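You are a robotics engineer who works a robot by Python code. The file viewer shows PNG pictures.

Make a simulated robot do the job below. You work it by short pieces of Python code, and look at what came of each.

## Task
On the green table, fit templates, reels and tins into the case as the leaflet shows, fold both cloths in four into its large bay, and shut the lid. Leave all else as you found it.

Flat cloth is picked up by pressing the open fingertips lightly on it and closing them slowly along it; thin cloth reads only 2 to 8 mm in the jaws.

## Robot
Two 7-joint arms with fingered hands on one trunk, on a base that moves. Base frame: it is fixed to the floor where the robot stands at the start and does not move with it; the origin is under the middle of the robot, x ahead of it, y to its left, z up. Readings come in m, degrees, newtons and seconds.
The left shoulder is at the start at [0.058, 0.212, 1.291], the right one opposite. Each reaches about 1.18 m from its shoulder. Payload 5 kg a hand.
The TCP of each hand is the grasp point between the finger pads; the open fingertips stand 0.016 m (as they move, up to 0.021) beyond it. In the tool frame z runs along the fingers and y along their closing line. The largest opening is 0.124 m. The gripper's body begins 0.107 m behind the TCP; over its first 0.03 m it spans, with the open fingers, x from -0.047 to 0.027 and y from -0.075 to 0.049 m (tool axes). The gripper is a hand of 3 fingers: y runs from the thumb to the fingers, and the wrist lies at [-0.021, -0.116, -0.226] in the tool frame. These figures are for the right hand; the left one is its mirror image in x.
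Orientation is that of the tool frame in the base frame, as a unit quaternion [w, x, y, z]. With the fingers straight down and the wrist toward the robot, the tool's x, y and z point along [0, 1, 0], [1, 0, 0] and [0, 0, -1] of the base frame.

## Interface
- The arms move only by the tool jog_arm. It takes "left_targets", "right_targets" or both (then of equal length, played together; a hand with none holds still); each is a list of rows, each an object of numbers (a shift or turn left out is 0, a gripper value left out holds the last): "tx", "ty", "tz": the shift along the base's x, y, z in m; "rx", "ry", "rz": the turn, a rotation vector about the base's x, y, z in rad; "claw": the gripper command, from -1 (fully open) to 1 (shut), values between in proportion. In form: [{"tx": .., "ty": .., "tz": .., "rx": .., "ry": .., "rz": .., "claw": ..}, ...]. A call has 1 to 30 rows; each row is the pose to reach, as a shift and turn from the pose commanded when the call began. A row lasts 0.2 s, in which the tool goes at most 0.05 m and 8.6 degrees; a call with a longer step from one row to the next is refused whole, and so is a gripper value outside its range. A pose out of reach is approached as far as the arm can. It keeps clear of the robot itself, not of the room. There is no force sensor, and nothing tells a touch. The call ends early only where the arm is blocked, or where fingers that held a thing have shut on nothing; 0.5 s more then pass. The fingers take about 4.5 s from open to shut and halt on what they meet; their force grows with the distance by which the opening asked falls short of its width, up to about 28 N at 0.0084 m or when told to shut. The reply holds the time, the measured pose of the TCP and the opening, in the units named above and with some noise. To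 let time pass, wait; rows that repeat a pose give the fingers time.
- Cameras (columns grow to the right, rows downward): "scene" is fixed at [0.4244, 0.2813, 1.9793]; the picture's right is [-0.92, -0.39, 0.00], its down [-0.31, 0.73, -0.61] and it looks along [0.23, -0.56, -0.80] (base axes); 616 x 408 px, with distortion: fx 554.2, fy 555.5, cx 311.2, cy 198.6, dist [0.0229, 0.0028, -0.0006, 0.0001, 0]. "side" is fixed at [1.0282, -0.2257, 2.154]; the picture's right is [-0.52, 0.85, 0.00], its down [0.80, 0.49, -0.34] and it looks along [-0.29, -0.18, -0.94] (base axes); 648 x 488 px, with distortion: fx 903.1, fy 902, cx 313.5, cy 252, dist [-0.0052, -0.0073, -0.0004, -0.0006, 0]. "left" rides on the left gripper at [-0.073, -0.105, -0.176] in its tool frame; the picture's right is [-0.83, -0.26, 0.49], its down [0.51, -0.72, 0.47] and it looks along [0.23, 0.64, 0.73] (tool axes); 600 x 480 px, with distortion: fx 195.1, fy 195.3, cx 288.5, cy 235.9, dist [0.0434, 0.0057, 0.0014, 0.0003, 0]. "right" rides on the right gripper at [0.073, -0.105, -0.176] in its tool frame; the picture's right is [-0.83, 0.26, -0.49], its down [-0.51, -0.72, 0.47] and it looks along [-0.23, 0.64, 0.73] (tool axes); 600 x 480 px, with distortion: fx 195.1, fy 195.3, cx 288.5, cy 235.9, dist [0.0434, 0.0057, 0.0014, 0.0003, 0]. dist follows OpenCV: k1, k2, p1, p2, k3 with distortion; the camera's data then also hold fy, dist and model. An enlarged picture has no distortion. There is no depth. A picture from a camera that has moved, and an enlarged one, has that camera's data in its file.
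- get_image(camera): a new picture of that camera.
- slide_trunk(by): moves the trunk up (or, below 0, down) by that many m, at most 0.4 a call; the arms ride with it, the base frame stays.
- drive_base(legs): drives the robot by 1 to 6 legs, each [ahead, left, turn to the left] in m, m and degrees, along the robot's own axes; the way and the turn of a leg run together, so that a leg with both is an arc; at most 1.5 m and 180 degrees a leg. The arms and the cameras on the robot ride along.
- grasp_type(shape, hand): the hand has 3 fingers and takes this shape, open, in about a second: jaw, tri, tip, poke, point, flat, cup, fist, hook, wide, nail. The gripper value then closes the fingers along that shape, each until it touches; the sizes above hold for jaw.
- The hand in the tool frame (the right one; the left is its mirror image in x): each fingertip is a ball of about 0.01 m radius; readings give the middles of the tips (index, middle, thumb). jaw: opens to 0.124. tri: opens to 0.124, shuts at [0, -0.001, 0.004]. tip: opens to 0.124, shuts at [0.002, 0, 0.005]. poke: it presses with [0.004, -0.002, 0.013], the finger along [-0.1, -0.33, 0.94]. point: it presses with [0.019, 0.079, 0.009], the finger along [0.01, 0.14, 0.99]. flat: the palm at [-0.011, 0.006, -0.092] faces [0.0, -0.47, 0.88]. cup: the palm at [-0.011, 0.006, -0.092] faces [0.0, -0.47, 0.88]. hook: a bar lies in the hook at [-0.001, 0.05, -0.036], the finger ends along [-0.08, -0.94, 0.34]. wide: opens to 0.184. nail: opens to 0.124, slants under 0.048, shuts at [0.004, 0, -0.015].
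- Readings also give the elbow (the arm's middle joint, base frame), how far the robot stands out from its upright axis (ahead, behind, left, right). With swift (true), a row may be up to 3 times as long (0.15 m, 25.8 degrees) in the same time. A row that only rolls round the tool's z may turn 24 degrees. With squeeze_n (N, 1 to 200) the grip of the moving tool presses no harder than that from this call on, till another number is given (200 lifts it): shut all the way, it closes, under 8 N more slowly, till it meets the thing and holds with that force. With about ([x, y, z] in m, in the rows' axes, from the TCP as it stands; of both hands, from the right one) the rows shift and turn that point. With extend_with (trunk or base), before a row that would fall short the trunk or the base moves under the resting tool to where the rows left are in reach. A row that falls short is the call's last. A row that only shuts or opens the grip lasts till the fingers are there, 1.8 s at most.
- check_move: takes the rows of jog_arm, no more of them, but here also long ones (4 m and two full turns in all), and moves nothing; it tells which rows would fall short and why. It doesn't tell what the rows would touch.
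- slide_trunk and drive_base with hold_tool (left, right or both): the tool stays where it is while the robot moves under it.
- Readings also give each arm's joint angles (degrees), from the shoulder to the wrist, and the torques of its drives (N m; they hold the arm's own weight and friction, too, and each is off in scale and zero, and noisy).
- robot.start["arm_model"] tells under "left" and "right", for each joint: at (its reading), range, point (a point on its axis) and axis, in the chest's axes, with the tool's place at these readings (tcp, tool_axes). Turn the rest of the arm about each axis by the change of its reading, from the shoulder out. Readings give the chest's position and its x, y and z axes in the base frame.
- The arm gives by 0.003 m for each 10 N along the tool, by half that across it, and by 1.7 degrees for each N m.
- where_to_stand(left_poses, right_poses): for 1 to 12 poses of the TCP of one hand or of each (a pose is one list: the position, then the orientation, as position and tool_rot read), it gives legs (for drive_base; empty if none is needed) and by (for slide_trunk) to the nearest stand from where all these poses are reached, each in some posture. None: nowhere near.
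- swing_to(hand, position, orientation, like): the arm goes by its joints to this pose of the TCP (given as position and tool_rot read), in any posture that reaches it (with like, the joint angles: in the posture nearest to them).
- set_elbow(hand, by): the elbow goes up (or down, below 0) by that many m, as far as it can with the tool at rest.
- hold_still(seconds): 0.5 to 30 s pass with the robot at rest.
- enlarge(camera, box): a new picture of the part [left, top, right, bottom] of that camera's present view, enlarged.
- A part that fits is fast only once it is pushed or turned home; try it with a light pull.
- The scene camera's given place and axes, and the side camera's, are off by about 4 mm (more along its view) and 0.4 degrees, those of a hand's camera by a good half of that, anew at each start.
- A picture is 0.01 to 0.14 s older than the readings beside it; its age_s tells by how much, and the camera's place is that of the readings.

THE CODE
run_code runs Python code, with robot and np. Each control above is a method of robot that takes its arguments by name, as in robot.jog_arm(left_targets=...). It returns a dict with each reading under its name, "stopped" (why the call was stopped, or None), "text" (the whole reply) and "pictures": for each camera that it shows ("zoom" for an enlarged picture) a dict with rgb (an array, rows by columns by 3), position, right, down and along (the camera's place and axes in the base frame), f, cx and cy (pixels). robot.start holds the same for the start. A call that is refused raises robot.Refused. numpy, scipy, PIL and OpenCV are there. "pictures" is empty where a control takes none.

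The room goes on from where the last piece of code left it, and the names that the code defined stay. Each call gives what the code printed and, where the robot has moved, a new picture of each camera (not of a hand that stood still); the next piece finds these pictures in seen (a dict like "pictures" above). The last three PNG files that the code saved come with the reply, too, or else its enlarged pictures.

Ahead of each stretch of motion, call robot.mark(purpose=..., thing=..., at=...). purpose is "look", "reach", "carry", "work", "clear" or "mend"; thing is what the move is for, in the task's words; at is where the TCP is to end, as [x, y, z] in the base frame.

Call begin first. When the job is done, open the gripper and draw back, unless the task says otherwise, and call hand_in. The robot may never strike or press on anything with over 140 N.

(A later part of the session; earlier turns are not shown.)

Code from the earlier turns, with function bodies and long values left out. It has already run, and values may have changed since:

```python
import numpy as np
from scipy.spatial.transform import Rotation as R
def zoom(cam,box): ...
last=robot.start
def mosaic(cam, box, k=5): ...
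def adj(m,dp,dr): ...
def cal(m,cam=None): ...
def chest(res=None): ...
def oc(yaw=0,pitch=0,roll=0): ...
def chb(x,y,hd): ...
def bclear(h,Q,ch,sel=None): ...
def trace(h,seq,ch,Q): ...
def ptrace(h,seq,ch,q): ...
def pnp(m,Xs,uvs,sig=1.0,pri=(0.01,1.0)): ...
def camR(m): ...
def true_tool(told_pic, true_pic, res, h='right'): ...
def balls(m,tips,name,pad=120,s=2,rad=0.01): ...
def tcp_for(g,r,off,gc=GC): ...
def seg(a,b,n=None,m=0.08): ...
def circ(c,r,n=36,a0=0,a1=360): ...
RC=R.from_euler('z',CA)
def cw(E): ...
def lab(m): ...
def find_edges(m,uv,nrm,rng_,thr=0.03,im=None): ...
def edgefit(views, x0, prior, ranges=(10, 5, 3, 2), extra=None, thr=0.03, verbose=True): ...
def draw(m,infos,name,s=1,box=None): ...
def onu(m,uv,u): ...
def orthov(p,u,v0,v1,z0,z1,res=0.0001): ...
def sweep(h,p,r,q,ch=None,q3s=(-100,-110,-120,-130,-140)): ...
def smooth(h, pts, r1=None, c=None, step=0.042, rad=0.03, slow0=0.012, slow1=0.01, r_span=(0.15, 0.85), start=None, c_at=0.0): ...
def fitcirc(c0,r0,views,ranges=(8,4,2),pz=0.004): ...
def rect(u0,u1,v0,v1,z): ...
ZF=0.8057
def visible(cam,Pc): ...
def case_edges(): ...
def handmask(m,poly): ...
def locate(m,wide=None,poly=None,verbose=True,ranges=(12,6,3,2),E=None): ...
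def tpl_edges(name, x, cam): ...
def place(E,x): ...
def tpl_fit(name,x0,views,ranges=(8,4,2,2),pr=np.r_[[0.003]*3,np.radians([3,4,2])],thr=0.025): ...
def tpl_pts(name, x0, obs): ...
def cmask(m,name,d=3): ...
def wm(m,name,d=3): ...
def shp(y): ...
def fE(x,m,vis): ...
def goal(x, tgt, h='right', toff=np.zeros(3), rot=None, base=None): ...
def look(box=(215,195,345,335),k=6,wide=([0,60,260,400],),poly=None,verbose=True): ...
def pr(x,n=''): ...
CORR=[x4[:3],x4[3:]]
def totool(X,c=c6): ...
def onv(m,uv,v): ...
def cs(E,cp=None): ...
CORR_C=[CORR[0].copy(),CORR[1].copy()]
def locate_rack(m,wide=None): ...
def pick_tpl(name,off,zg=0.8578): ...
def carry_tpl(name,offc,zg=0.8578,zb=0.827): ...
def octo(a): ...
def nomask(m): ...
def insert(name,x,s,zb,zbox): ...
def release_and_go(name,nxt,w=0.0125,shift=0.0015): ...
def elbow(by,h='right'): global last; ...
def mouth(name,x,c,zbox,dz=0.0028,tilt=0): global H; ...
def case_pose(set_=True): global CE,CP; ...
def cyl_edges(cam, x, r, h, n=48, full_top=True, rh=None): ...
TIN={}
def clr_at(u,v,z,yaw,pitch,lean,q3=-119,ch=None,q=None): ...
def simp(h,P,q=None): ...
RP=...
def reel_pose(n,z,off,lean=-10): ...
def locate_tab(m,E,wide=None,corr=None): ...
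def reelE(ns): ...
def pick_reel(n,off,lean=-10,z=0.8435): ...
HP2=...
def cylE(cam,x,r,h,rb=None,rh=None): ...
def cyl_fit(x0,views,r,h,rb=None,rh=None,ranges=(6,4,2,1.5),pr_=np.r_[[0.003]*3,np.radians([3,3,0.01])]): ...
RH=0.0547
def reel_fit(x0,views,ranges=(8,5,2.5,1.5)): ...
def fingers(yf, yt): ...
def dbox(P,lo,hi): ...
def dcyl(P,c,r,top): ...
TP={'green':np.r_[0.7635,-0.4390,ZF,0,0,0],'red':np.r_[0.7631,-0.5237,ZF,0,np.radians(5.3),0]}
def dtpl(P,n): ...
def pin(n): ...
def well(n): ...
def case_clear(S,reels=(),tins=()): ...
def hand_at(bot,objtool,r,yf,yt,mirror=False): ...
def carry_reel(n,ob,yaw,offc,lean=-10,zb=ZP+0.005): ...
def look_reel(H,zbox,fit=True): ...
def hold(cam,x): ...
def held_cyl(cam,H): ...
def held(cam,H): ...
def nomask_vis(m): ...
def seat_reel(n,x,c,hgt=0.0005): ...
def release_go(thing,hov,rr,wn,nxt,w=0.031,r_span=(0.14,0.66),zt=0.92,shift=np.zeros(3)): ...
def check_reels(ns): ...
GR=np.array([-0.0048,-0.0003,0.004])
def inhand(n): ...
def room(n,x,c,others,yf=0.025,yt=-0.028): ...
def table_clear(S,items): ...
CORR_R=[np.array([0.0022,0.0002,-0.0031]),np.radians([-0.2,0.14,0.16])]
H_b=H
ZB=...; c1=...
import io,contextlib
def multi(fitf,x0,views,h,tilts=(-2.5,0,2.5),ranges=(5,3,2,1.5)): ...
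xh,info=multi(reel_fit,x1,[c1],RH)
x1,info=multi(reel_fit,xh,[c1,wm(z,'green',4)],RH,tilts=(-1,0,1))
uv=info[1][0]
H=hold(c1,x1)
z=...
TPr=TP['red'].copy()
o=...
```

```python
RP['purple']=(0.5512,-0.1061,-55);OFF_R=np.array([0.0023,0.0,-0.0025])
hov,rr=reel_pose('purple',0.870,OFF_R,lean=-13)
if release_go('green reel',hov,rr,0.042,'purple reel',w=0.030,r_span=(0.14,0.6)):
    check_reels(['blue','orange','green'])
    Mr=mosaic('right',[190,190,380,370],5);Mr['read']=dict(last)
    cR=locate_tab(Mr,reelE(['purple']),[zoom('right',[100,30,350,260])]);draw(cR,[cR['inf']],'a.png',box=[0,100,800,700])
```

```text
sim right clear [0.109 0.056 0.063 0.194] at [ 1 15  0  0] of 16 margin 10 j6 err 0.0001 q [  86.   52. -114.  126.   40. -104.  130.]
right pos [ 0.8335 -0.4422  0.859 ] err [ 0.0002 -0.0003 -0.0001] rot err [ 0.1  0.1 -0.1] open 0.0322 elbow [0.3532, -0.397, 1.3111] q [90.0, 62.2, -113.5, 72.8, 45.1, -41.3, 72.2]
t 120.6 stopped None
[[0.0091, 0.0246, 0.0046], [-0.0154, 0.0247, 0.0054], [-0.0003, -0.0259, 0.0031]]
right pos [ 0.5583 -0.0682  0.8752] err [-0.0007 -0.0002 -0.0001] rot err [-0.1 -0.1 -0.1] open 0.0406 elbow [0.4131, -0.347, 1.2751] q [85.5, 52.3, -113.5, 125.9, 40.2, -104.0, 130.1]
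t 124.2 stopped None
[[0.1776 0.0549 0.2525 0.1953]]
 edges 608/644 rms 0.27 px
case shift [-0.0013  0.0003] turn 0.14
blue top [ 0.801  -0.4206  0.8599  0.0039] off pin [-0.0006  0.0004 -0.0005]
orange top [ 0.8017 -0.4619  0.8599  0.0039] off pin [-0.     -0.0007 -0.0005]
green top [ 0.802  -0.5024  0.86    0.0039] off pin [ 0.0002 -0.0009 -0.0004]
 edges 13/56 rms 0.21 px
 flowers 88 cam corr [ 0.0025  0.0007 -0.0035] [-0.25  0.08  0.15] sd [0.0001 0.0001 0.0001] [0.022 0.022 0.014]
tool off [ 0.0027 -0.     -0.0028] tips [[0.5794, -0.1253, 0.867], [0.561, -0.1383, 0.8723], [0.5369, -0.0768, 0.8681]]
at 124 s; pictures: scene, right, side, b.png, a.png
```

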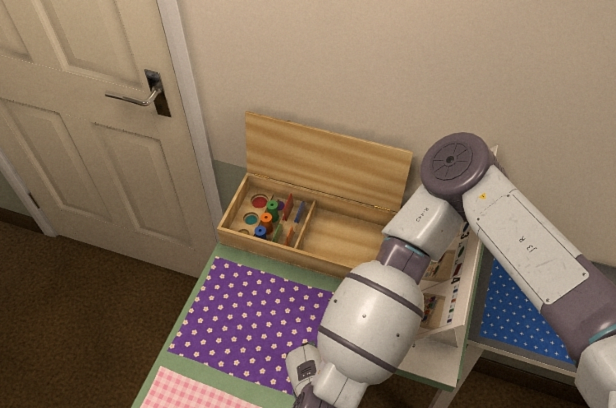

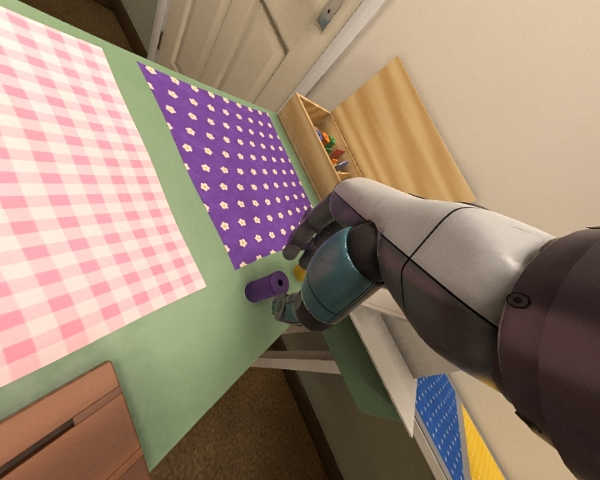

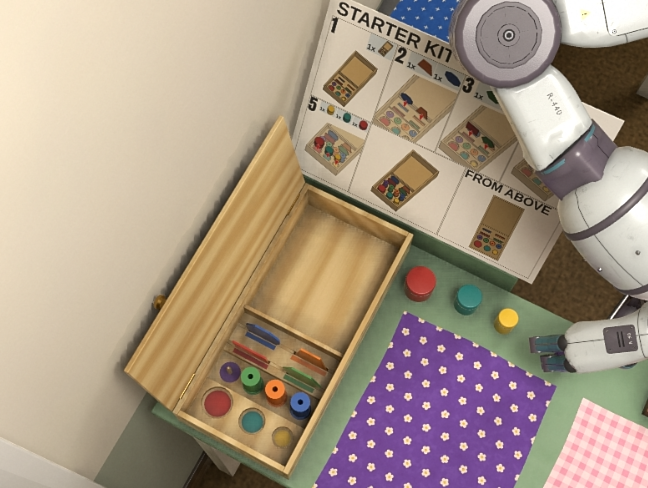

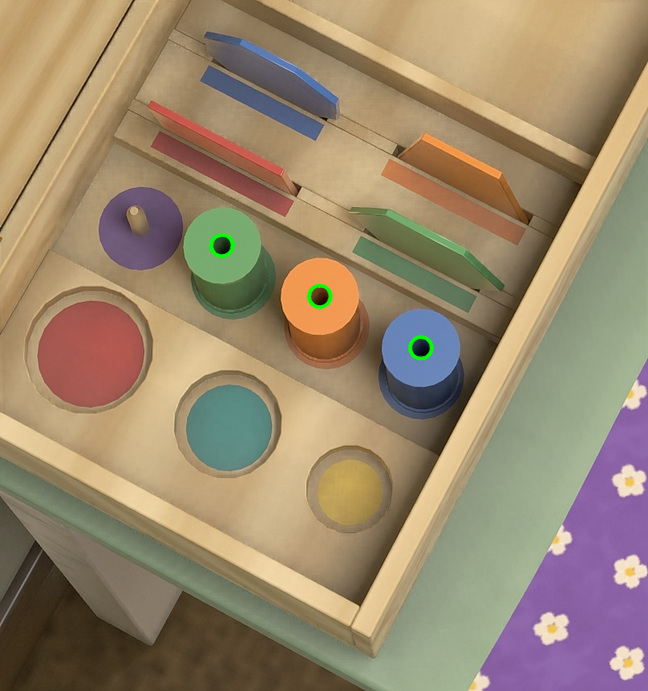

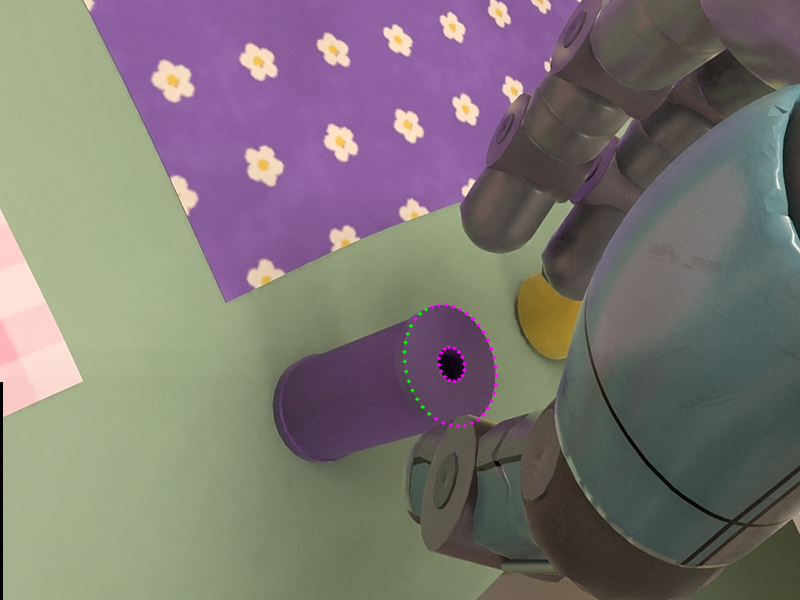

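```python
def inhand(n):
    m=mosaic('right',[235,235,330,320],6);m['read']=dict(last);c=adj(m,*CORR_R);c['mask']=handmask(c,HP2)
    pt,rt=true_tool(m,c,m['read']);c['tool']=(pt,rt)
    x0=held(c,H_b);x,info=multi(reel_fit,x0,[c],RH,ranges=(10,5,2.5,1.5));draw(c,[info[0]],'c.png',box=[60,100,500,480],s=1.5)
    ob=totool(RC.apply(x[:3]),c);print('in tool',ob,'inliers',info[0][1].sum());return hold(c,x),ob,info[0][1].sum()
def look_reel(H,zbox,n):
    CORR[0],CORR[1]=CORR_C
    c=look(box=(205,200,345,335),poly=HP2);x0=held(c,H);x0[5]=0;pr(x0,'no slip');z=cal(zoom('scene',zbox),'scene')
    x,info=multi(reel_fit,x0,[c,wm(z,n,4)],RH,tilts=(-2,0,2))
    uv=info[0][0];draw(c,[c['inf'],info[0]],'a.png',s=1.8,box=[*(uv.min(0)-100),*(uv.max(0)+100)]);uv=info[1][0];draw(z,[info[1]],'b.png',s=2.5,box=[*(uv.min(0)-70),*(uv.max(0)+90)])
    return c,x,z
H_b=H
if pick_reel('purple',cR['toff'],lean=-13,z=0.8448):
    H,ob,k=inhand('purple')
    if k>55 and carry_reel('purple',ob,-2,np.array([0.0,-0.0042,-0.0038]),lean=-12):
        ZB=[228,160,331,228];c1,x1,z=look_reel(H,ZB,'purple');print('pin',pin('purple'));o=room('purple',x1,c1,('blue','orange','green'),yt=-0.026)
```

```text
sim right clear [0.179 0.047 0.248 0.172] at [0 2 2 2] of 3 margin 12 j6 err 0.0001 q [  84.   51. -114.  124.   39. -102.  131.]
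right pos [ 0.5581 -0.0684  0.8509] err [-0.0005 -0.0005  0.0005] rot err [-0.1 -0.1 -0.1] open 0.0182 elbow [0.414, -0.342, 1.261] q [83.3, 51.4, -113.9, 123.9, 38.3, -102.6, 130.6]
t 126.9 stopped None
[[0.0082, 0.0168, 0.005], [-0.0159, 0.0168, 0.0047], [-0.0002, -0.0227, 0.0042]]
best of starts, inliers [93] [ 0.5497 -0.1076  0.7982] [-1.17  1.02  0.  ]
in tool [ 0.0052 -0.0019  0.0503] inliers 93
sim right clear [0.084 0.05  0.044 0.185] at [18  0 18  0] of 19 margin 8 j6 err 0.0000 q [  95.   66. -118.   68.   80.  -21.   11.]
right pos [ 0.8343 -0.4813  0.8936] err [-0.0001 -0.0006  0.0003] rot err [-0.   0.  -0.1] open 0.0171 elbow [0.327, -0.4138, 1.3328] q [95.3, 66.2, -118.3, 67.5, 79.8, -20.9, 11.2]
t 131.3 stopped None
[[0.0092, 0.0161, 0.005], [-0.0159, 0.0168, 0.0047], [-0.0002, -0.0219, 0.0036]] [[0.0839 0.0878 0.0434 0.2186]]
 edges 217/438 rms 0.46 px
 flowers 9 cam corr [-0.0006 -0.0036 -0.0038] [-0.45  0.32  0.14] sd [0.0003 0.0003 0.0002] [0.045 0.074 0.024]
no slip [ 0.8004 -0.542   0.8397] [-0.68  0.12  0.  ]
best of starts, inliers [93, 93] [ 0.8002 -0.5429  0.8391] [-1.22  1.07 -0.  ]
pin [ 0.802  -0.5417  0.8057]
0: -7.1 t_red | 3: -7.0 t_red | 6: -5.5 t_red | 9: -4.4 t_red | 12: -3.4 t_red | 15: -1.5 t_red | 18: 0.9 t_red | 21: 3.5 t_red
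at 131 s; pictures: scene, right, side, c.png, a.png, b.png
```

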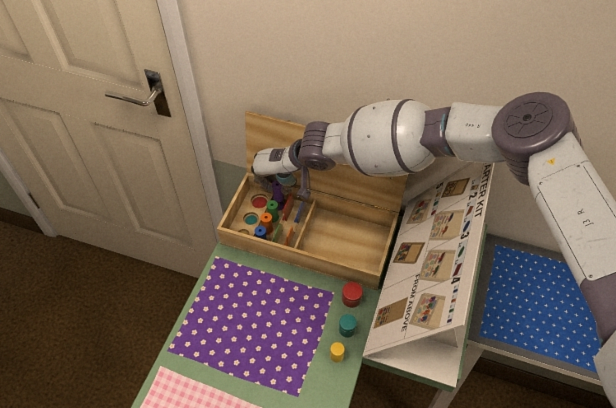

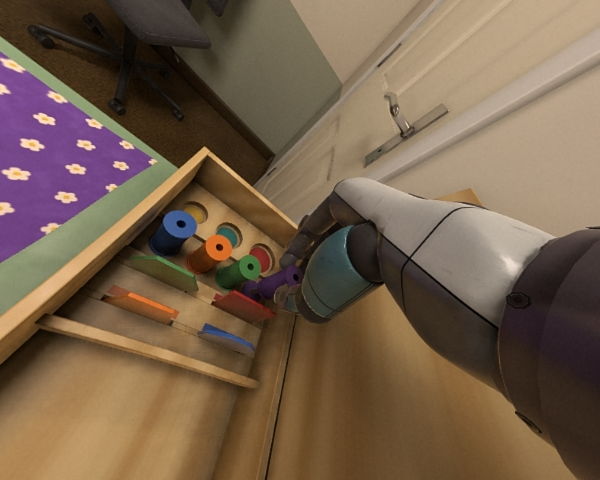

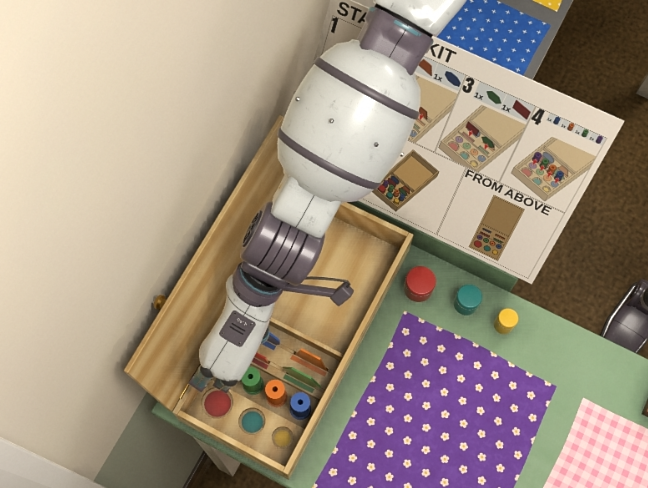

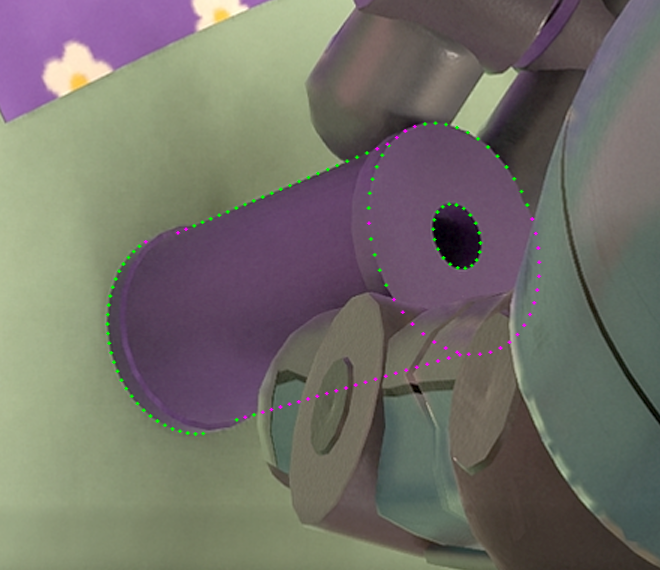

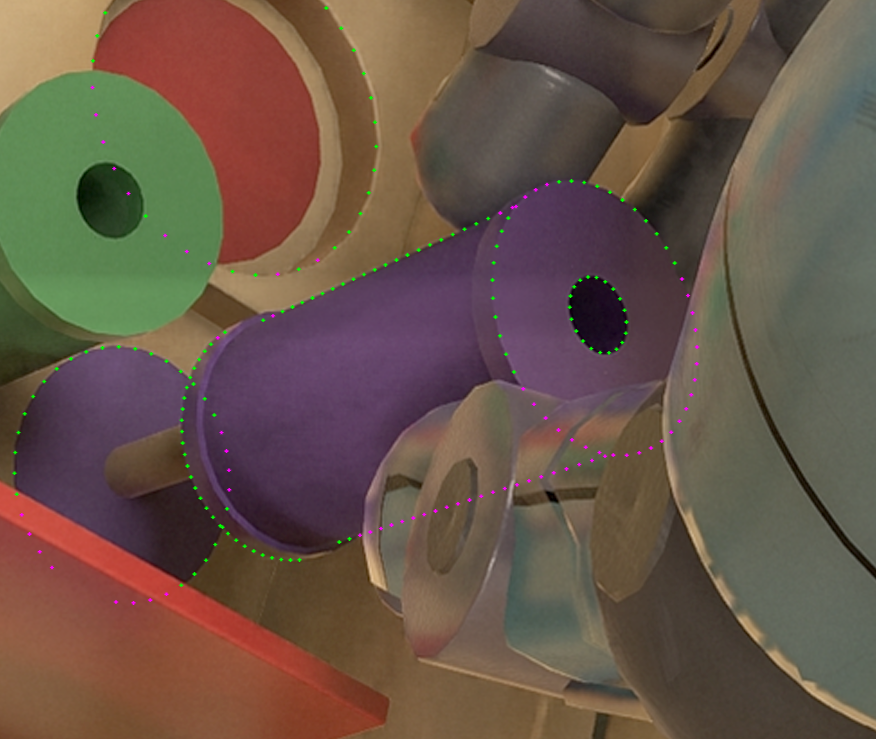

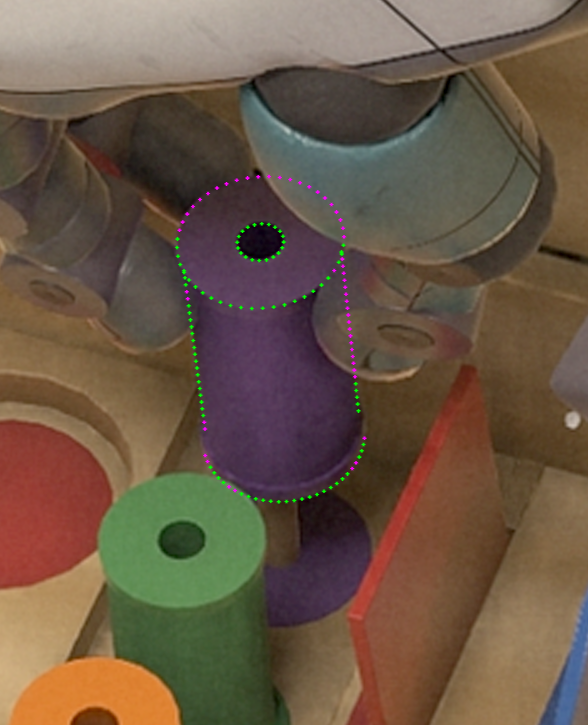

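```python
TP['red'][4]=0;o=room('purple',x1,c1,('blue','orange','green'),yt=-0.026);TP['red']=TPr.copy();H=hold(c1,x1)
if o[4][1]>-0.0005 and seat_reel('purple',x1,c1,hgt=0.0115):
    c2,x2,z=look_reel(H,ZB,'purple')
```

```text
0: -3.7 t_red | 3: -2.0 t_red | 6: -1.3 t_red | 9: 0.1 t_red | 12: 1.2 t_red | 15: 1.8 right | 18: 3.1 right | 21: 4.9 right
right pos [ 0.8347 -0.4814  0.8822] err [-0.0004 -0.0006  0.    ] rot err [-0.1 -0.  -0.1] open 0.0171 elbow [0.3281, -0.4129, 1.3259] q [93.5, 65.9, -117.6, 66.4, 82.6, -18.7, 9.2]
t 132.6 stopped None
right pos [ 0.835  -0.4809  0.8722] err [-0.0001 -0.0001  0.0005] rot err [-0.1 -0.  -0.1] open 0.0171 elbow [0.3319, -0.4109, 1.321] q [92.4, 65.4, -117.4, 65.6, 82.7, -17.8, 9.3]
t 133.4 stopped None
 edges 200/417 rms 0.51 px
 flowers 9 cam corr [-0.0007 -0.0034 -0.0039] [-0.44  0.36  0.17] sd [0.0002 0.0002 0.0002] [0.045 0.069 0.024]
no slip [ 0.802  -0.5417  0.8176] [-0.06  0.05  0.  ]
best of starts, inliers [84, 78] [ 0.8018 -0.5415  0.8178] [-0.11  0.03 -0.  ]
at 133 s; pictures: scene, right, side, a.png, b.png
```

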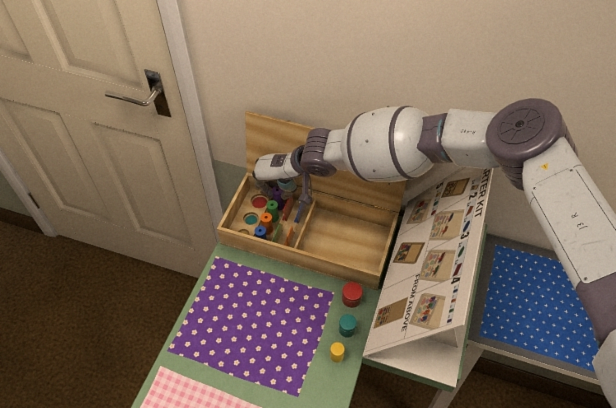

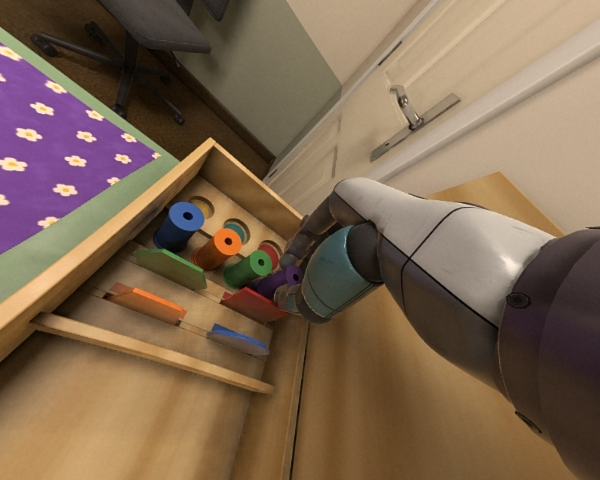

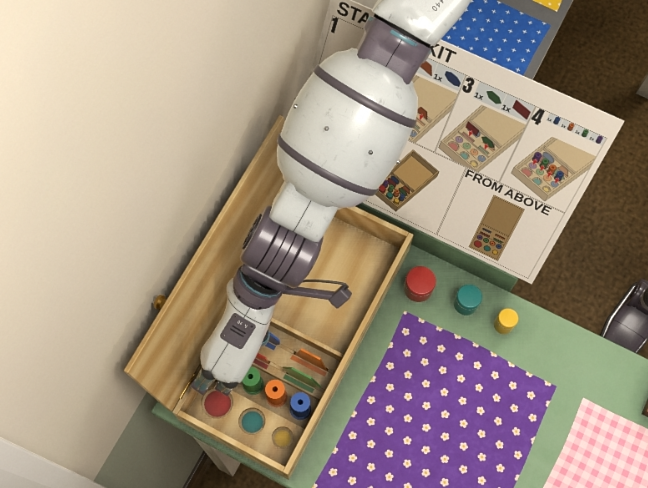

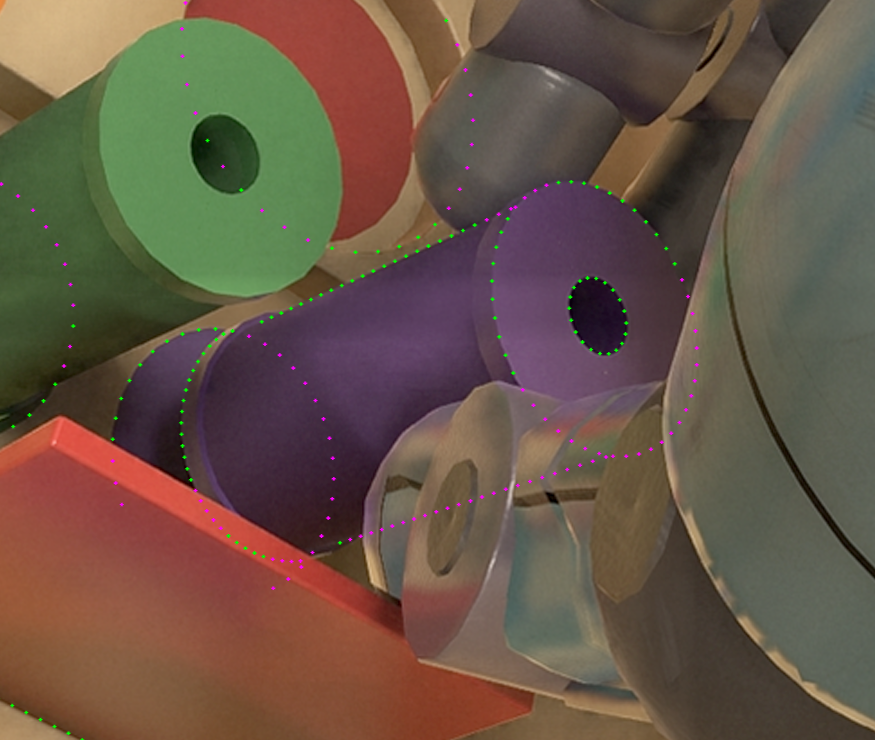

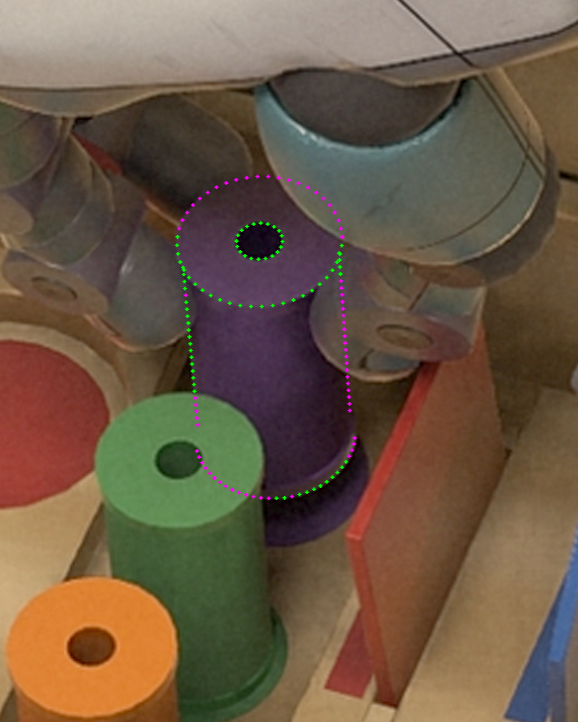

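```python
TR={'yellow':0.014,'teal':0.018,'red':0.022};THh=0.040;ALLR=('blue','orange','green','purple')
def tin_grip(n,op=0.0):
    r=TR[n]+0.0075;yf=np.sqrt(r*r-0.012**2);return yf+op,-r-op
def min_h(n,yaw,lean,tins,mirror=False,depth=0.0065,op=0.004,pitch=-2.5,marg=0.0005):
    r=oc(yaw,pitch,lean);g=np.array([0.0048 if mirror else -0.0048,0,0.004]);ob=g+(RC.inv()*r).inv().apply([0,0,-(THh-depth)]);kk=''
    for hgt in np.arange(0,0.04,0.001):
        c,k=case_clear(hand_at(well(n)+[0,0,hgt],ob,r,*tin_grip(n,op),mirror=mirror),ALLR,tins)
        if c>marg: return hgt,kk
        kk=k
    return 0.099,kk
for n,tins in(('red',()),('teal',()),('teal',('red',)),('teal',('yellow',)),('teal',('red','yellow')),('yellow',()),('yellow',('teal',))):
    for lean in(0,-8):
        print(n,tins,lean,' '.join('%d:%.0f%s'%(yaw,h*1e3,k[:5]) for yaw in range(-150,100,15) for h,k in[min_h(n,yaw,lean,tins)]))
```

```text
red () 0 -150:37right -135:99lid -120:99lid -105:99lid -90:99lid -75:99lid -60:99lid -45:99lid -30:37right -15:36far 0:33far 15:36far 30:36far 45:32far 60:99lid 75:99lid 90:99lid
red () -8 -150:99lid -135:99lid -120:99lid -105:99lid -90:99lid -75:99lid -60:99lid -45:99lid -30:37far -15:38far 0:35far 15:34far 30:34far 45:32right 60:99right 75:99lid 90:99lid
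teal () 0 -150:27far -135:14r_gre -120:11r_gre -105:0 -90:0 -75:0 -60:9far -45:23far -30:28far -15:28r_ora 0:28r_ora 15:28far 30:28far 45:22far 60:10far 75:0 90:0
teal () -8 -150:29far -135:18far -120:4r_gre -105:0 -90:0 -75:2far -60:17far -45:26far -30:31far -15:30far 0:29r_ora 15:26far 30:26far 45:17r_gre 60:3r_gre 75:0 90:0
teal ('red',) 0 -150:27far -135:14r_gre -120:12n_red -105:11n_red -90:1n_red -75:11n_red -60:12n_red -45:23far -30:28far -15:28r_ora 0:28r_ora 15:28far 30:28far 45:22far 60:10far 75:6n_red 90:15n_red
teal ('red',) -8 -150:29far -135:18far -120:14n_red -105:13n_red -90:2n_red -75:9n_red -60:17far -45:26far -30:31far -15:30far 0:29r_ora 15:26far 30:26far 45:17r_gre 60:3r_gre 75:5n_red 90:15n_red
teal ('yellow',) 0 -150:27far -135:14r_gre -120:11r_gre -105:5n_yel -90:15n_yel -75:15n_yel -60:9far -45:23far -30:28far -15:28r_ora 0:28r_ora 15:28far 30:28far 45:22far 60:12n_yel 75:11n_yel 90:0
teal ('yellow',) -8 -150:29far -135:18far -120:4r_gre -105:0 -90:15n_yel -75:15n_yel -60:17far -45:26far -30:31far -15:30far 0:29r_ora 15:26far 30:26far 45:17r_gre 60:14n_yel 75:13n_yel 90:0
teal ('red', 'yellow') 0 -150:27far -135:14r_gre -120:12n_red -105:11n_red -90:15n_yel -75:15n_yel -60:12n_red -45:23far -30:28far -15:28r_ora 0:28r_ora 15:28far 30:28far 45:22far 60:12n_yel 75:11n_yel 90:15n_red
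teal ('red', 'yellow') -8 -150:29far -135:18far -120:14n_red -105:13n_red -90:15n_yel -75:15n_yel -60:17far -45:26far -30:31far -15:30far 0:29r_ora 15:26far 30:26far 45:17r_gre 60:14n_yel 75:13n_yel 90:15n_red
yellow () 0 -150:19r_blu -135:27left -120:37left -105:39left -90:99left -75:99left -60:39left -45:38left -30:27left -15:19far 0:23r_blu 15:28left 30:37left 45:38left 60:39left 75:38left 90:37left
yellow () -8 -150:21far -135:23left -120:38left -105:99left -90:99left -75:99left -60:99left -45:38left -30:30left -15:22far 0:24r_blu 15:30left 30:39left 45:99left 60:99left 75:99left 90:39left
yellow ('teal',) 0 -150:19r_blu -135:27left -120:37left -105:39left -90:99left -75:99left -60:39left -45:38left -30:27left -15:19far 0:23r_blu 15:28left 30:37left 45:38left 60:39left 75:38left 90:37left
yellow ('teal',) -8 -150:21far -135:23left -120:38left -105:99left -90:99left -75:99left -60:99left -45:38left -30:30left -15:22far 0:24r_blu 15:30left 30:39left 45:99left 60:99left 75:99left 90:39left
at 133 s; pictures: none, as the robot has not moved
```

```python
def fingers2(yf,yt):
    S=[];w=yf-yt-0.02;k=np.clip(1-w/0.12,0,1)
    for t in np.linspace(0,1,6): S.append((0.0,yt-0.0115*k*t,0.003-0.025*t,0.0102+0.001*t))
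    for t in np.linspace(0.25,1,4): S.append((0.0,yt-0.0115*k-0.008*k*t,-0.022-0.03*t,0.012+0.002*t))
    for t in np.linspace(0,1,5): S.append((0.001,yf+0.0097*k*t,0.005-0.0145*t,0.009+0.001*t))
    for t in np.linspace(0.25,1,4): S.append((0.001+0.005*t,yf+0.0097*k+0.014*k*t,-0.0095-0.025*t,0.0102+0.001*t))
    return np.array(S)
def min_h2(n,yaw,lean,pitch,tins,depth=0.006,op=0.003,marg=0.0003,mirror=False):
    r=oc(yaw,pitch,lean);Rc=RC.inv()*r;ob=np.array([0,0,0.004])+Rc.inv().apply([0,0,-(THh-depth)]);kk='';a=TR[n]+0.008+op;S0_=fingers2(a,-a)
    if mirror: S0_[:,0]*=-1
    for hgt in np.arange(0,0.04,0.001):
        c,k=case_clear(np.c_[Rc.apply(S0_[:,:3]-ob)+well(n)+[0,0,hgt],S0_[:,3]],ALLR,tins)
        if c>marg: return hgt,kk
        kk=k
    return 0.099,kk
for n,tins,yaws in(('red',('teal',),list(range(-50,-19,5))+[20,30,40,50]),('yellow',('teal',),list(range(-30,51,10))+[-150,-140,-130]),('teal',(),[-100,-90,-75,-60,-50,-40])):
    for lean,pitch in((0,-2),(-10,-2),(10,-2),(-10,-8)):
        print(n,lean,pitch,' '.join('%d:%.0f%s'%(yaw,h*1e3,k[:5]) for yaw in yaws for h,k in[min_h2(n,yaw,lean,pitch,tins)]))
```

```text
red 0 -2 -50:34right -45:30right -40:23right -35:22far -30:26far -25:29far -20:32far 20:30r_pur 30:26r_pur 40:29right 50:37right
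red -10 -2 -50:35right -45:31right -40:20far -35:24far -30:27far -25:30far -20:32far 20:30r_pur 30:26r_pur 40:27right 50:37right
red 10 -2 -50:34right -45:30right -40:26right -35:20right -30:25far -25:29far -20:32far 20:30r_pur 30:25r_pur 40:38lid 50:99lid
red -10 -8 -50:31right -45:27right -40:18r_gre -35:21r_gre -30:22far -25:25far -20:28far 20:34r_pur 30:29r_pur 40:31right 50:99right
yellow 0 -2 -30:13far -20:17far -10:20r_blu 0:21r_blu 10:19far 20:14far 30:14left 40:26left 50:34left -150:9far -140:26left -130:35left
yellow -10 -2 -30:19left -20:19far -10:20far 0:21r_blu 10:18r_blu 20:13r_blu 30:19left 40:27left 50:34left -150:14far -140:21left -130:34left
yellow 10 -2 -30:10r_blu -20:17r_blu -10:21r_blu 0:20r_blu 10:20far 20:17far 30:12far 40:24left 50:34left -150:19left -140:28left -130:35left
yellow -10 -8 -30:23left -20:15r_blu -10:23r_blu 0:24r_blu 10:22r_blu 20:17r_blu 30:14left 40:24left 50:31left -150:20far -140:26left -130:37left
teal 0 -2 -100:0 -90:0 -75:0 -60:0 -50:1far -40:11far
teal -10 -2 -100:0 -90:0 -75:0 -60:1far -50:9far -40:15far
teal 10 -2 -100:0 -90:0 -75:0 -60:0 -50:0 -40:13r_ora
teal -10 -8 -100:0 -90:0 -75:0 -60:0 -50:1far -40:9far
at 133 s; pictures: none, as the robot has not moved
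```

```python
res_=[]
for x in(0.09,0.14,0.19,0.23):
  for y in(0.1,0.16,0.22,0.3):
    for hd in(-15,0,15,30):
        ch=chb(x,y,hd);cl=[]
        for (u,v,z,yaw) in((0.5456,-0.3477,0.831,-28),(0.533,-0.2715,0.831,-60),(0.852,-0.535,0.86,-40)):
            o=clr_at(u,v,z,yaw,-2,-15,q3=-119,ch=ch);cl.append(min(o[1][0],o[1][1]) if o[3]<0.001 else -1)
        res_.append((min(cl),x,y,hd,np.round(cl,3)))
res_.sort(key=lambda t:-t[0])
for r_ in res_[:8]: print(r_)
```

```text
(np.float64(0.02137492759475306), 0.14, 0.22, 30, array([0.021, 0.071, 0.078]))
(np.float64(0.021373165402241913), 0.09, 0.16, 30, array([0.021, 0.071, 0.078]))
(np.float64(0.021373151456532576), 0.09, 0.22, 30, array([0.021, 0.064, 0.078]))
(np.float64(0.02137075713871863), 0.19, 0.16, 30, array([0.021, 0.071, 0.057]))
(np.float64(0.021370168032831822), 0.14, 0.3, 30, array([0.021, 0.071, 0.078]))
(np.float64(0.02136999823198619), 0.19, 0.22, 30, array([0.021, 0.071, 0.078]))
(np.float64(0.0213695236391944), 0.14, 0.16, 30, array([0.021, 0.071, 0.074]))
(np.float64(0.02136849298708377), 0.19, 0.3, 30, array([0.021, 0.071, 0.078]))
at 133 s; pictures: none, as the robot has not moved
```

```python
import inspect
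from PIL import Image
for c in ['side','scene','right']:
    p=robot.get_image(camera=c)['pictures'][c]
    Image.fromarray(p['rgb']).resize((p['rgb'].shape[1]*2,p['rgb'].shape[0]*2),Image.LANCZOS).save(f'/tmp/now_{c}.png')
```

```text
at 133 s; pictures: now_side.png, now_scene.png, now_right.png
```

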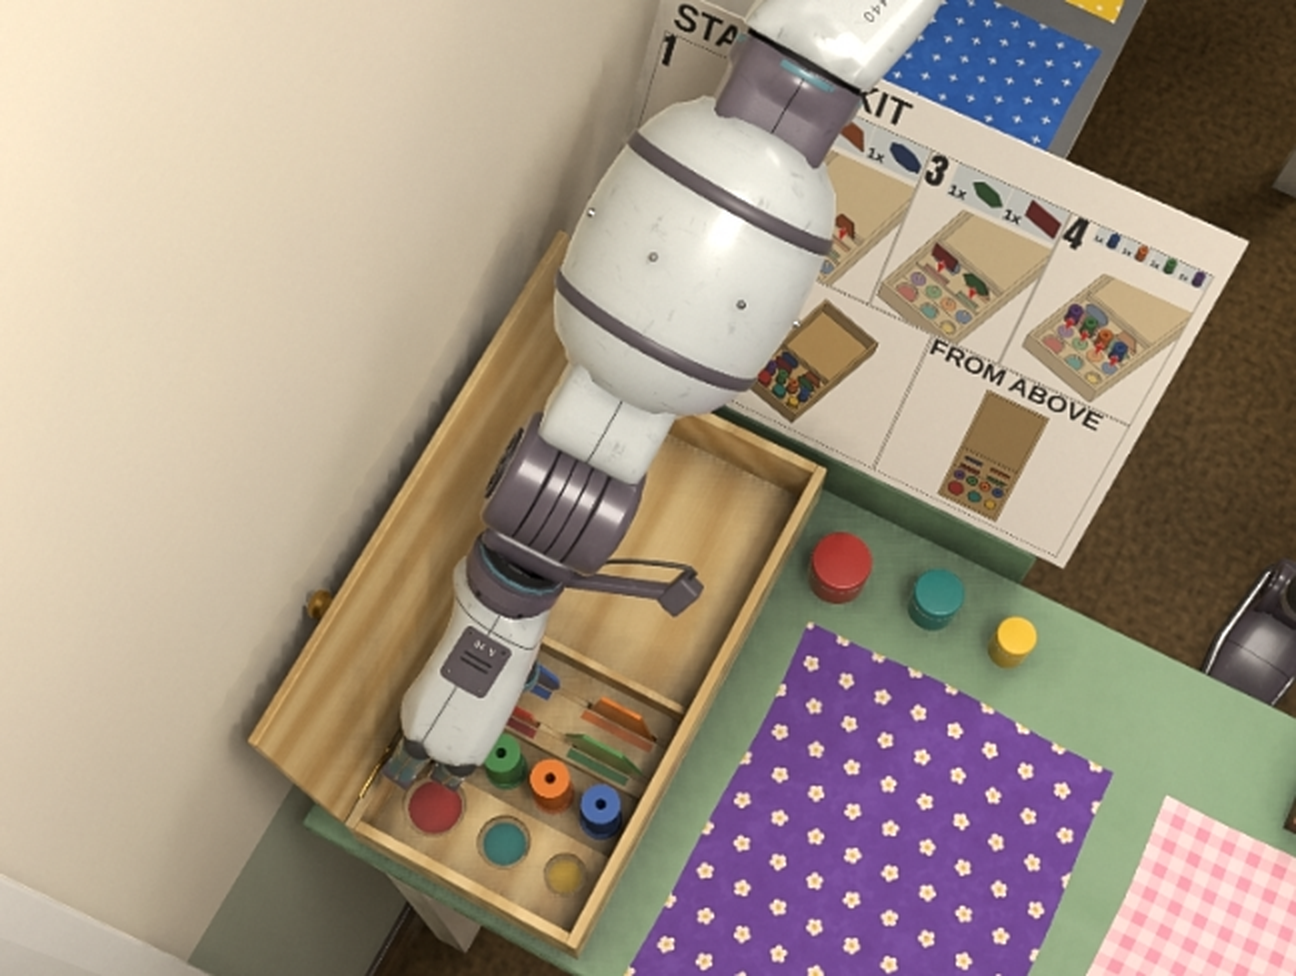

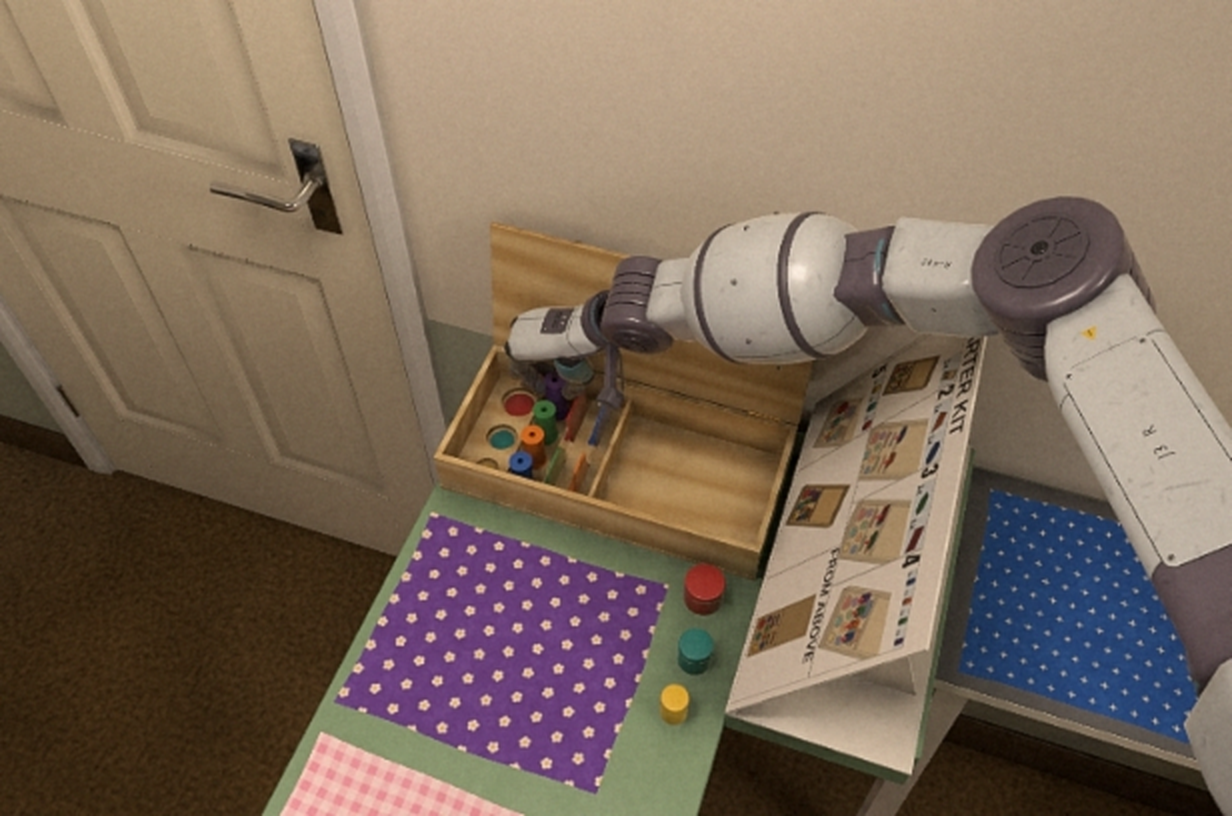

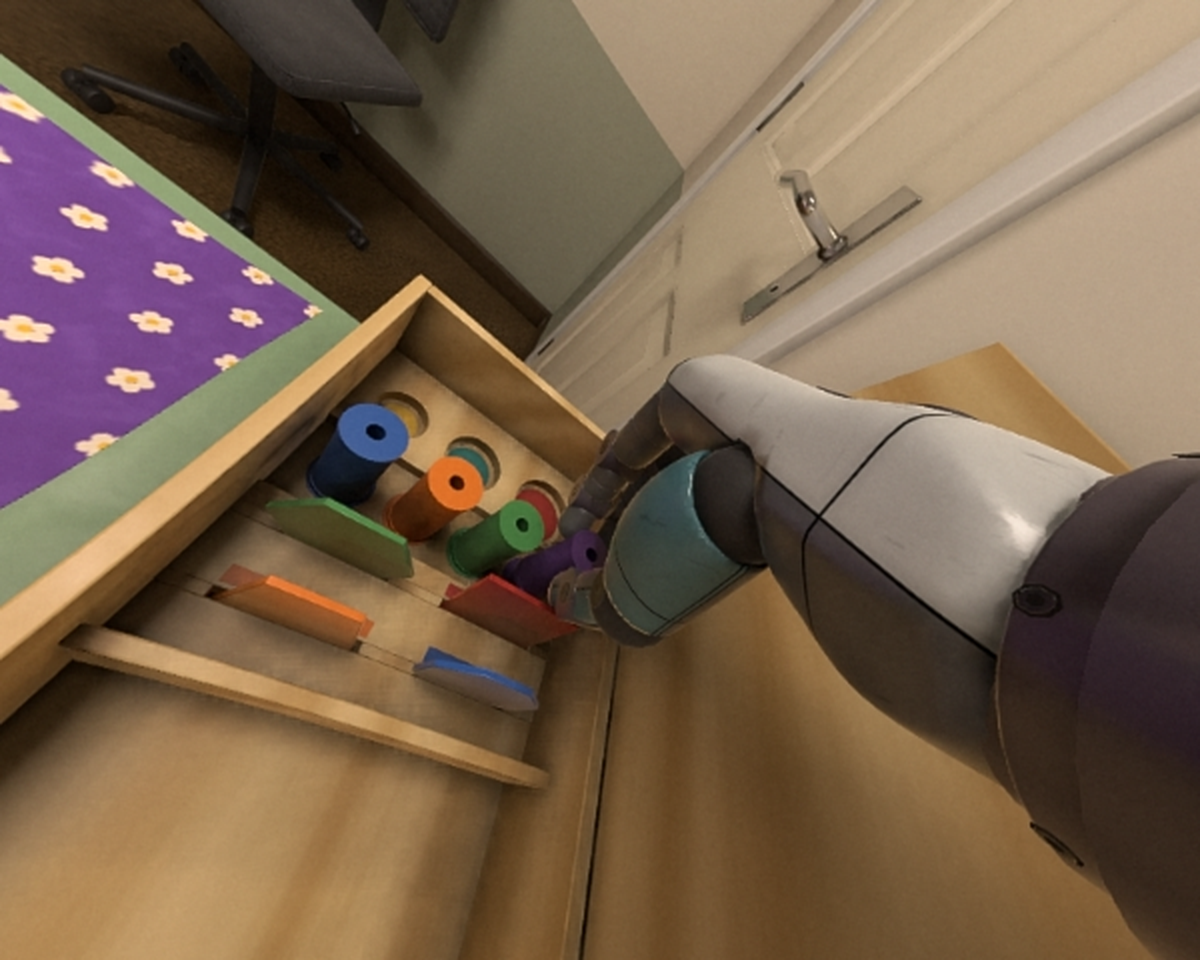

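```python
def pick_room(n,yaw,pitch,lean,shape='tip',depth=0.006,op=0.005):
    r=oc(yaw,pitch,lean);Rc=RC.inv()*r
    g=np.array([0,0,0.004]) if shape=='tip' else np.array([-0.0048,0,0.004])
    if shape=='tip': a=TR[n]+0.008+op;S=fingers2(a,-a)
    else: S=fingers(*tin_grip(n,op))
    ctr=np.r_[TIN[n][:2],0.8375-depth];P=Rc.apply(S[:,:3]-g)+ctr
    w=(dbox(P,(0.494,-0.3961,0.79),(0.9,-0.3881,0.8677))-S[:,3]).min()
    o=min((dcyl(P,TIN[k][:2],TR[k],0.8375)-S[:,3]).min() for k in TIN if k!=n)
    return w,o
for shape in('tip','jaw'):
    print(shape)
    for yaw in(-30,-40,-50,-60,-70):
        print(yaw,' | '.join('p%d l%d: %.1f'%(p,l,1e3*pick_room('red',yaw,p,l,shape)[0]) for p in(-10,0,10) for l in(-20,-10)))
print(chest()[0], chb(0.089,0.224,0)[0])
for st in[(0.089,0.224,0),(0.089,0.224,15),(0.089,0.224,30),(0.14,0.224,0),(0.14,0.224,15)]:
    ch=chb(*st);print(st)
    for yaw in(-35,-45,-55):
        s=''
        for p,l in((-5,-10),(-5,-20),(0,-20),(5,-20),(-5,-30)):
            o=clr_at(0.5456,-0.3477,0.8315,yaw,p,l,q3=-121,ch=ch);s+=' p%d l%d: %.3f(%.3f)'%(p,l,o[1].min(),o[3])
        print('  ',yaw,s,o[2].round(0))
```

```text
tip
-30 p-10 l-20: 14.6 | p-10 l-10: 14.4 | p0 l-20: 14.5 | p0 l-10: 13.0 | p10 l-20: 14.2 | p10 l-10: 12.2
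-40 p-10 l-20: 9.6 | p-10 l-10: 8.7 | p0 l-20: 8.6 | p0 l-10: 6.9 | p10 l-20: 7.6 | p10 l-10: 3.9
-50 p-10 l-20: 5.0 | p-10 l-10: 3.6 | p0 l-20: 2.9 | p0 l-10: -0.1 | p10 l-20: -0.0 | p10 l-10: -4.4
-60 p-10 l-20: 0.4 | p-10 l-10: -0.7 | p0 l-20: -3.6 | p0 l-10: -6.7 | p10 l-20: -8.1 | p10 l-10: -11.2
-70 p-10 l-20: -3.8 | p-10 l-10: -4.9 | p0 l-20: -10.2 | p0 l-10: -11.0 | p10 l-20: -11.2 | p10 l-10: -11.2
jaw
-30 p-10 l-20: 5.3 | p-10 l-10: 2.5 | p0 l-20: 3.6 | p0 l-10: -1.9 | p10 l-20: -0.2 | p10 l-10: -6.4
-40 p-10 l-20: 2.0 | p-10 l-10: -1.8 | p0 l-20: -2.3 | p0 l-10: -7.1 | p10 l-20: -7.5 | p10 l-10: -11.5
-50 p-10 l-20: -1.6 | p-10 l-10: -5.0 | p0 l-20: -7.3 | p0 l-10: -11.3 | p10 l-20: -11.5 | p10 l-10: -11.5
-60 p-10 l-20: -4.6 | p-10 l-10: -7.3 | p0 l-20: -11.2 | p0 l-10: -11.3 | p10 l-20: -11.5 | p10 l-10: -11.3
-70 p-10 l-20: -6.5 | p-10 l-10: -8.4 | p0 l-20: -11.3 | p0 l-10: -11.3 | p10 l-20: -11.3 | p10 l-10: -11.5
[0.0879 0.2226 1.3713] [0.0893 0.2225 1.3705]
(0.089, 0.224, 0)
   -35  p-5 l-10: -0.038(0.000) p-5 l-20: -0.026(0.000) p0 l-20: -0.014(0.000) p5 l-20: -0.002(0.000) p-5 l-30: -0.011(0.000) [  86.   71. -121.  116.   19.  -86.   95.]
   -45  p-5 l-10: -0.026(0.000) p-5 l-20: -0.009(0.000) p0 l-20: 0.001(0.000) p5 l-20: 0.012(0.000) p-5 l-30: 0.005(0.000) [  87.   68. -121.  113.   27.  -91.  101.]
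   -55  p-5 l-10: -0.014(0.000) p-5 l-20: 0.006(0.000) p0 l-20: 0.014(0.000) p5 l-20: 0.021(0.000) p-5 l-30: 0.025(0.000) [  88.   65. -121.  110.   35.  -94.  106.]
(0.089, 0.224, 15)
   -35  p-5 l-10: -0.020(0.000) p-5 l-20: -0.004(0.000) p0 l-20: 0.005(0.000) p5 l-20: 0.014(0.000) p-5 l-30: 0.013(0.000) [  80.   88. -121.  121.   17.  -85.  101.]
   -45  p-5 l-10: -0.005(0.000) p-5 l-20: 0.011(0.000) p0 l-20: 0.019(0.000) p5 l-20: 0.026(0.000) p-5 l-30: 0.030(0.000) [  82.   85. -121.  119.   25.  -89.  106.]
   -55  p-5 l-10: 0.005(0.000) p-5 l-20: 0.028(0.000) p0 l-20: 0.033(0.000) p5 l-20: 0.038(0.000) p-5 l-30: 0.047(0.000) [  84.   83. -121.  116.   34.  -93.  111.]
(0.089, 0.224, 30)
   -35  p-5 l-10: 0.012(0.000) p-5 l-20: 0.028(0.000) p0 l-20: 0.040(0.000) p5 l-20: 0.048(0.000) p-5 l-30: 0.041(0.000) [  70.  102. -121.  124.   15.  -81.  112.]
   -45  p-5 l-10: 0.028(0.000) p-5 l-20: 0.046(0.000) p0 l-20: 0.053(0.000) p5 l-20: 0.057(0.000) p-5 l-30: 0.063(0.000) [  73.  100. -121.  122.   24.  -85.  115.]
   -55  p-5 l-10: 0.040(0.000) p-5 l-20: 0.061(0.000) p0 l-20: 0.064(0.000) p5 l-20: 0.067(0.000) p-5 l-30: 0.081(0.000) [  76.   99. -121.  120.   33.  -88.  118.]
(0.14, 0.224, 0)
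   -35  p-5 l-10: -0.033(0.000) p-5 l-20: -0.021(0.000) p0 l-20: -0.009(0.000) p5 l-20: 0.002(0.000) p-5 l-30: -0.006(0.000) [  83.   75. -121.  122.   15.  -88.   96.]
   -45  p-5 l-10: -0.022(0.000) p-5 l-20: -0.003(0.000) p0 l-20: 0.006(0.000) p5 l-20: 0.016(0.000) p-5 l-30: 0.012(0.000) [  85.   72. -121.  119.   24.  -93.  102.]
   -55  p-5 l-10: -0.010(0.000) p-5 l-20: 0.011(0.000) p0 l-20: 0.018(0.000) p5 l-20: 0.025(0.000) p-5 l-30: 0.032(0.000) [  86.   69. -121.  116.   32.  -96.  108.]
(0.14, 0.224, 15)
   -35  p-5 l-10: -0.009(0.000) p-5 l-20: 0.008(0.000) p0 l-20: 0.016(0.000) p5 l-20: 0.024(0.000) p-5 l-30: 0.025(0.000) [  76.   91. -121.  126.   13.  -86.  104.]
   -45  p-5 l-10: 0.004(0.000) p-5 l-20: 0.022(0.000) p0 l-20: 0.029(0.000) p5 l-20: 0.036(0.000) p-5 l-30: 0.043(0.000) [  78.   88. -121.  124.   22.  -91.  109.]
   -55  p-5 l-10: 0.016(0.000) p-5 l-20: 0.039(0.000) p0 l-20: 0.043(0.000) p5 l-20: 0.047(0.000) p-5 l-30: 0.060(0.000) [  81.   86. -121.  121.   31.  -94.  114.]
at 133 s; pictures: none, as the robot has not moved
```

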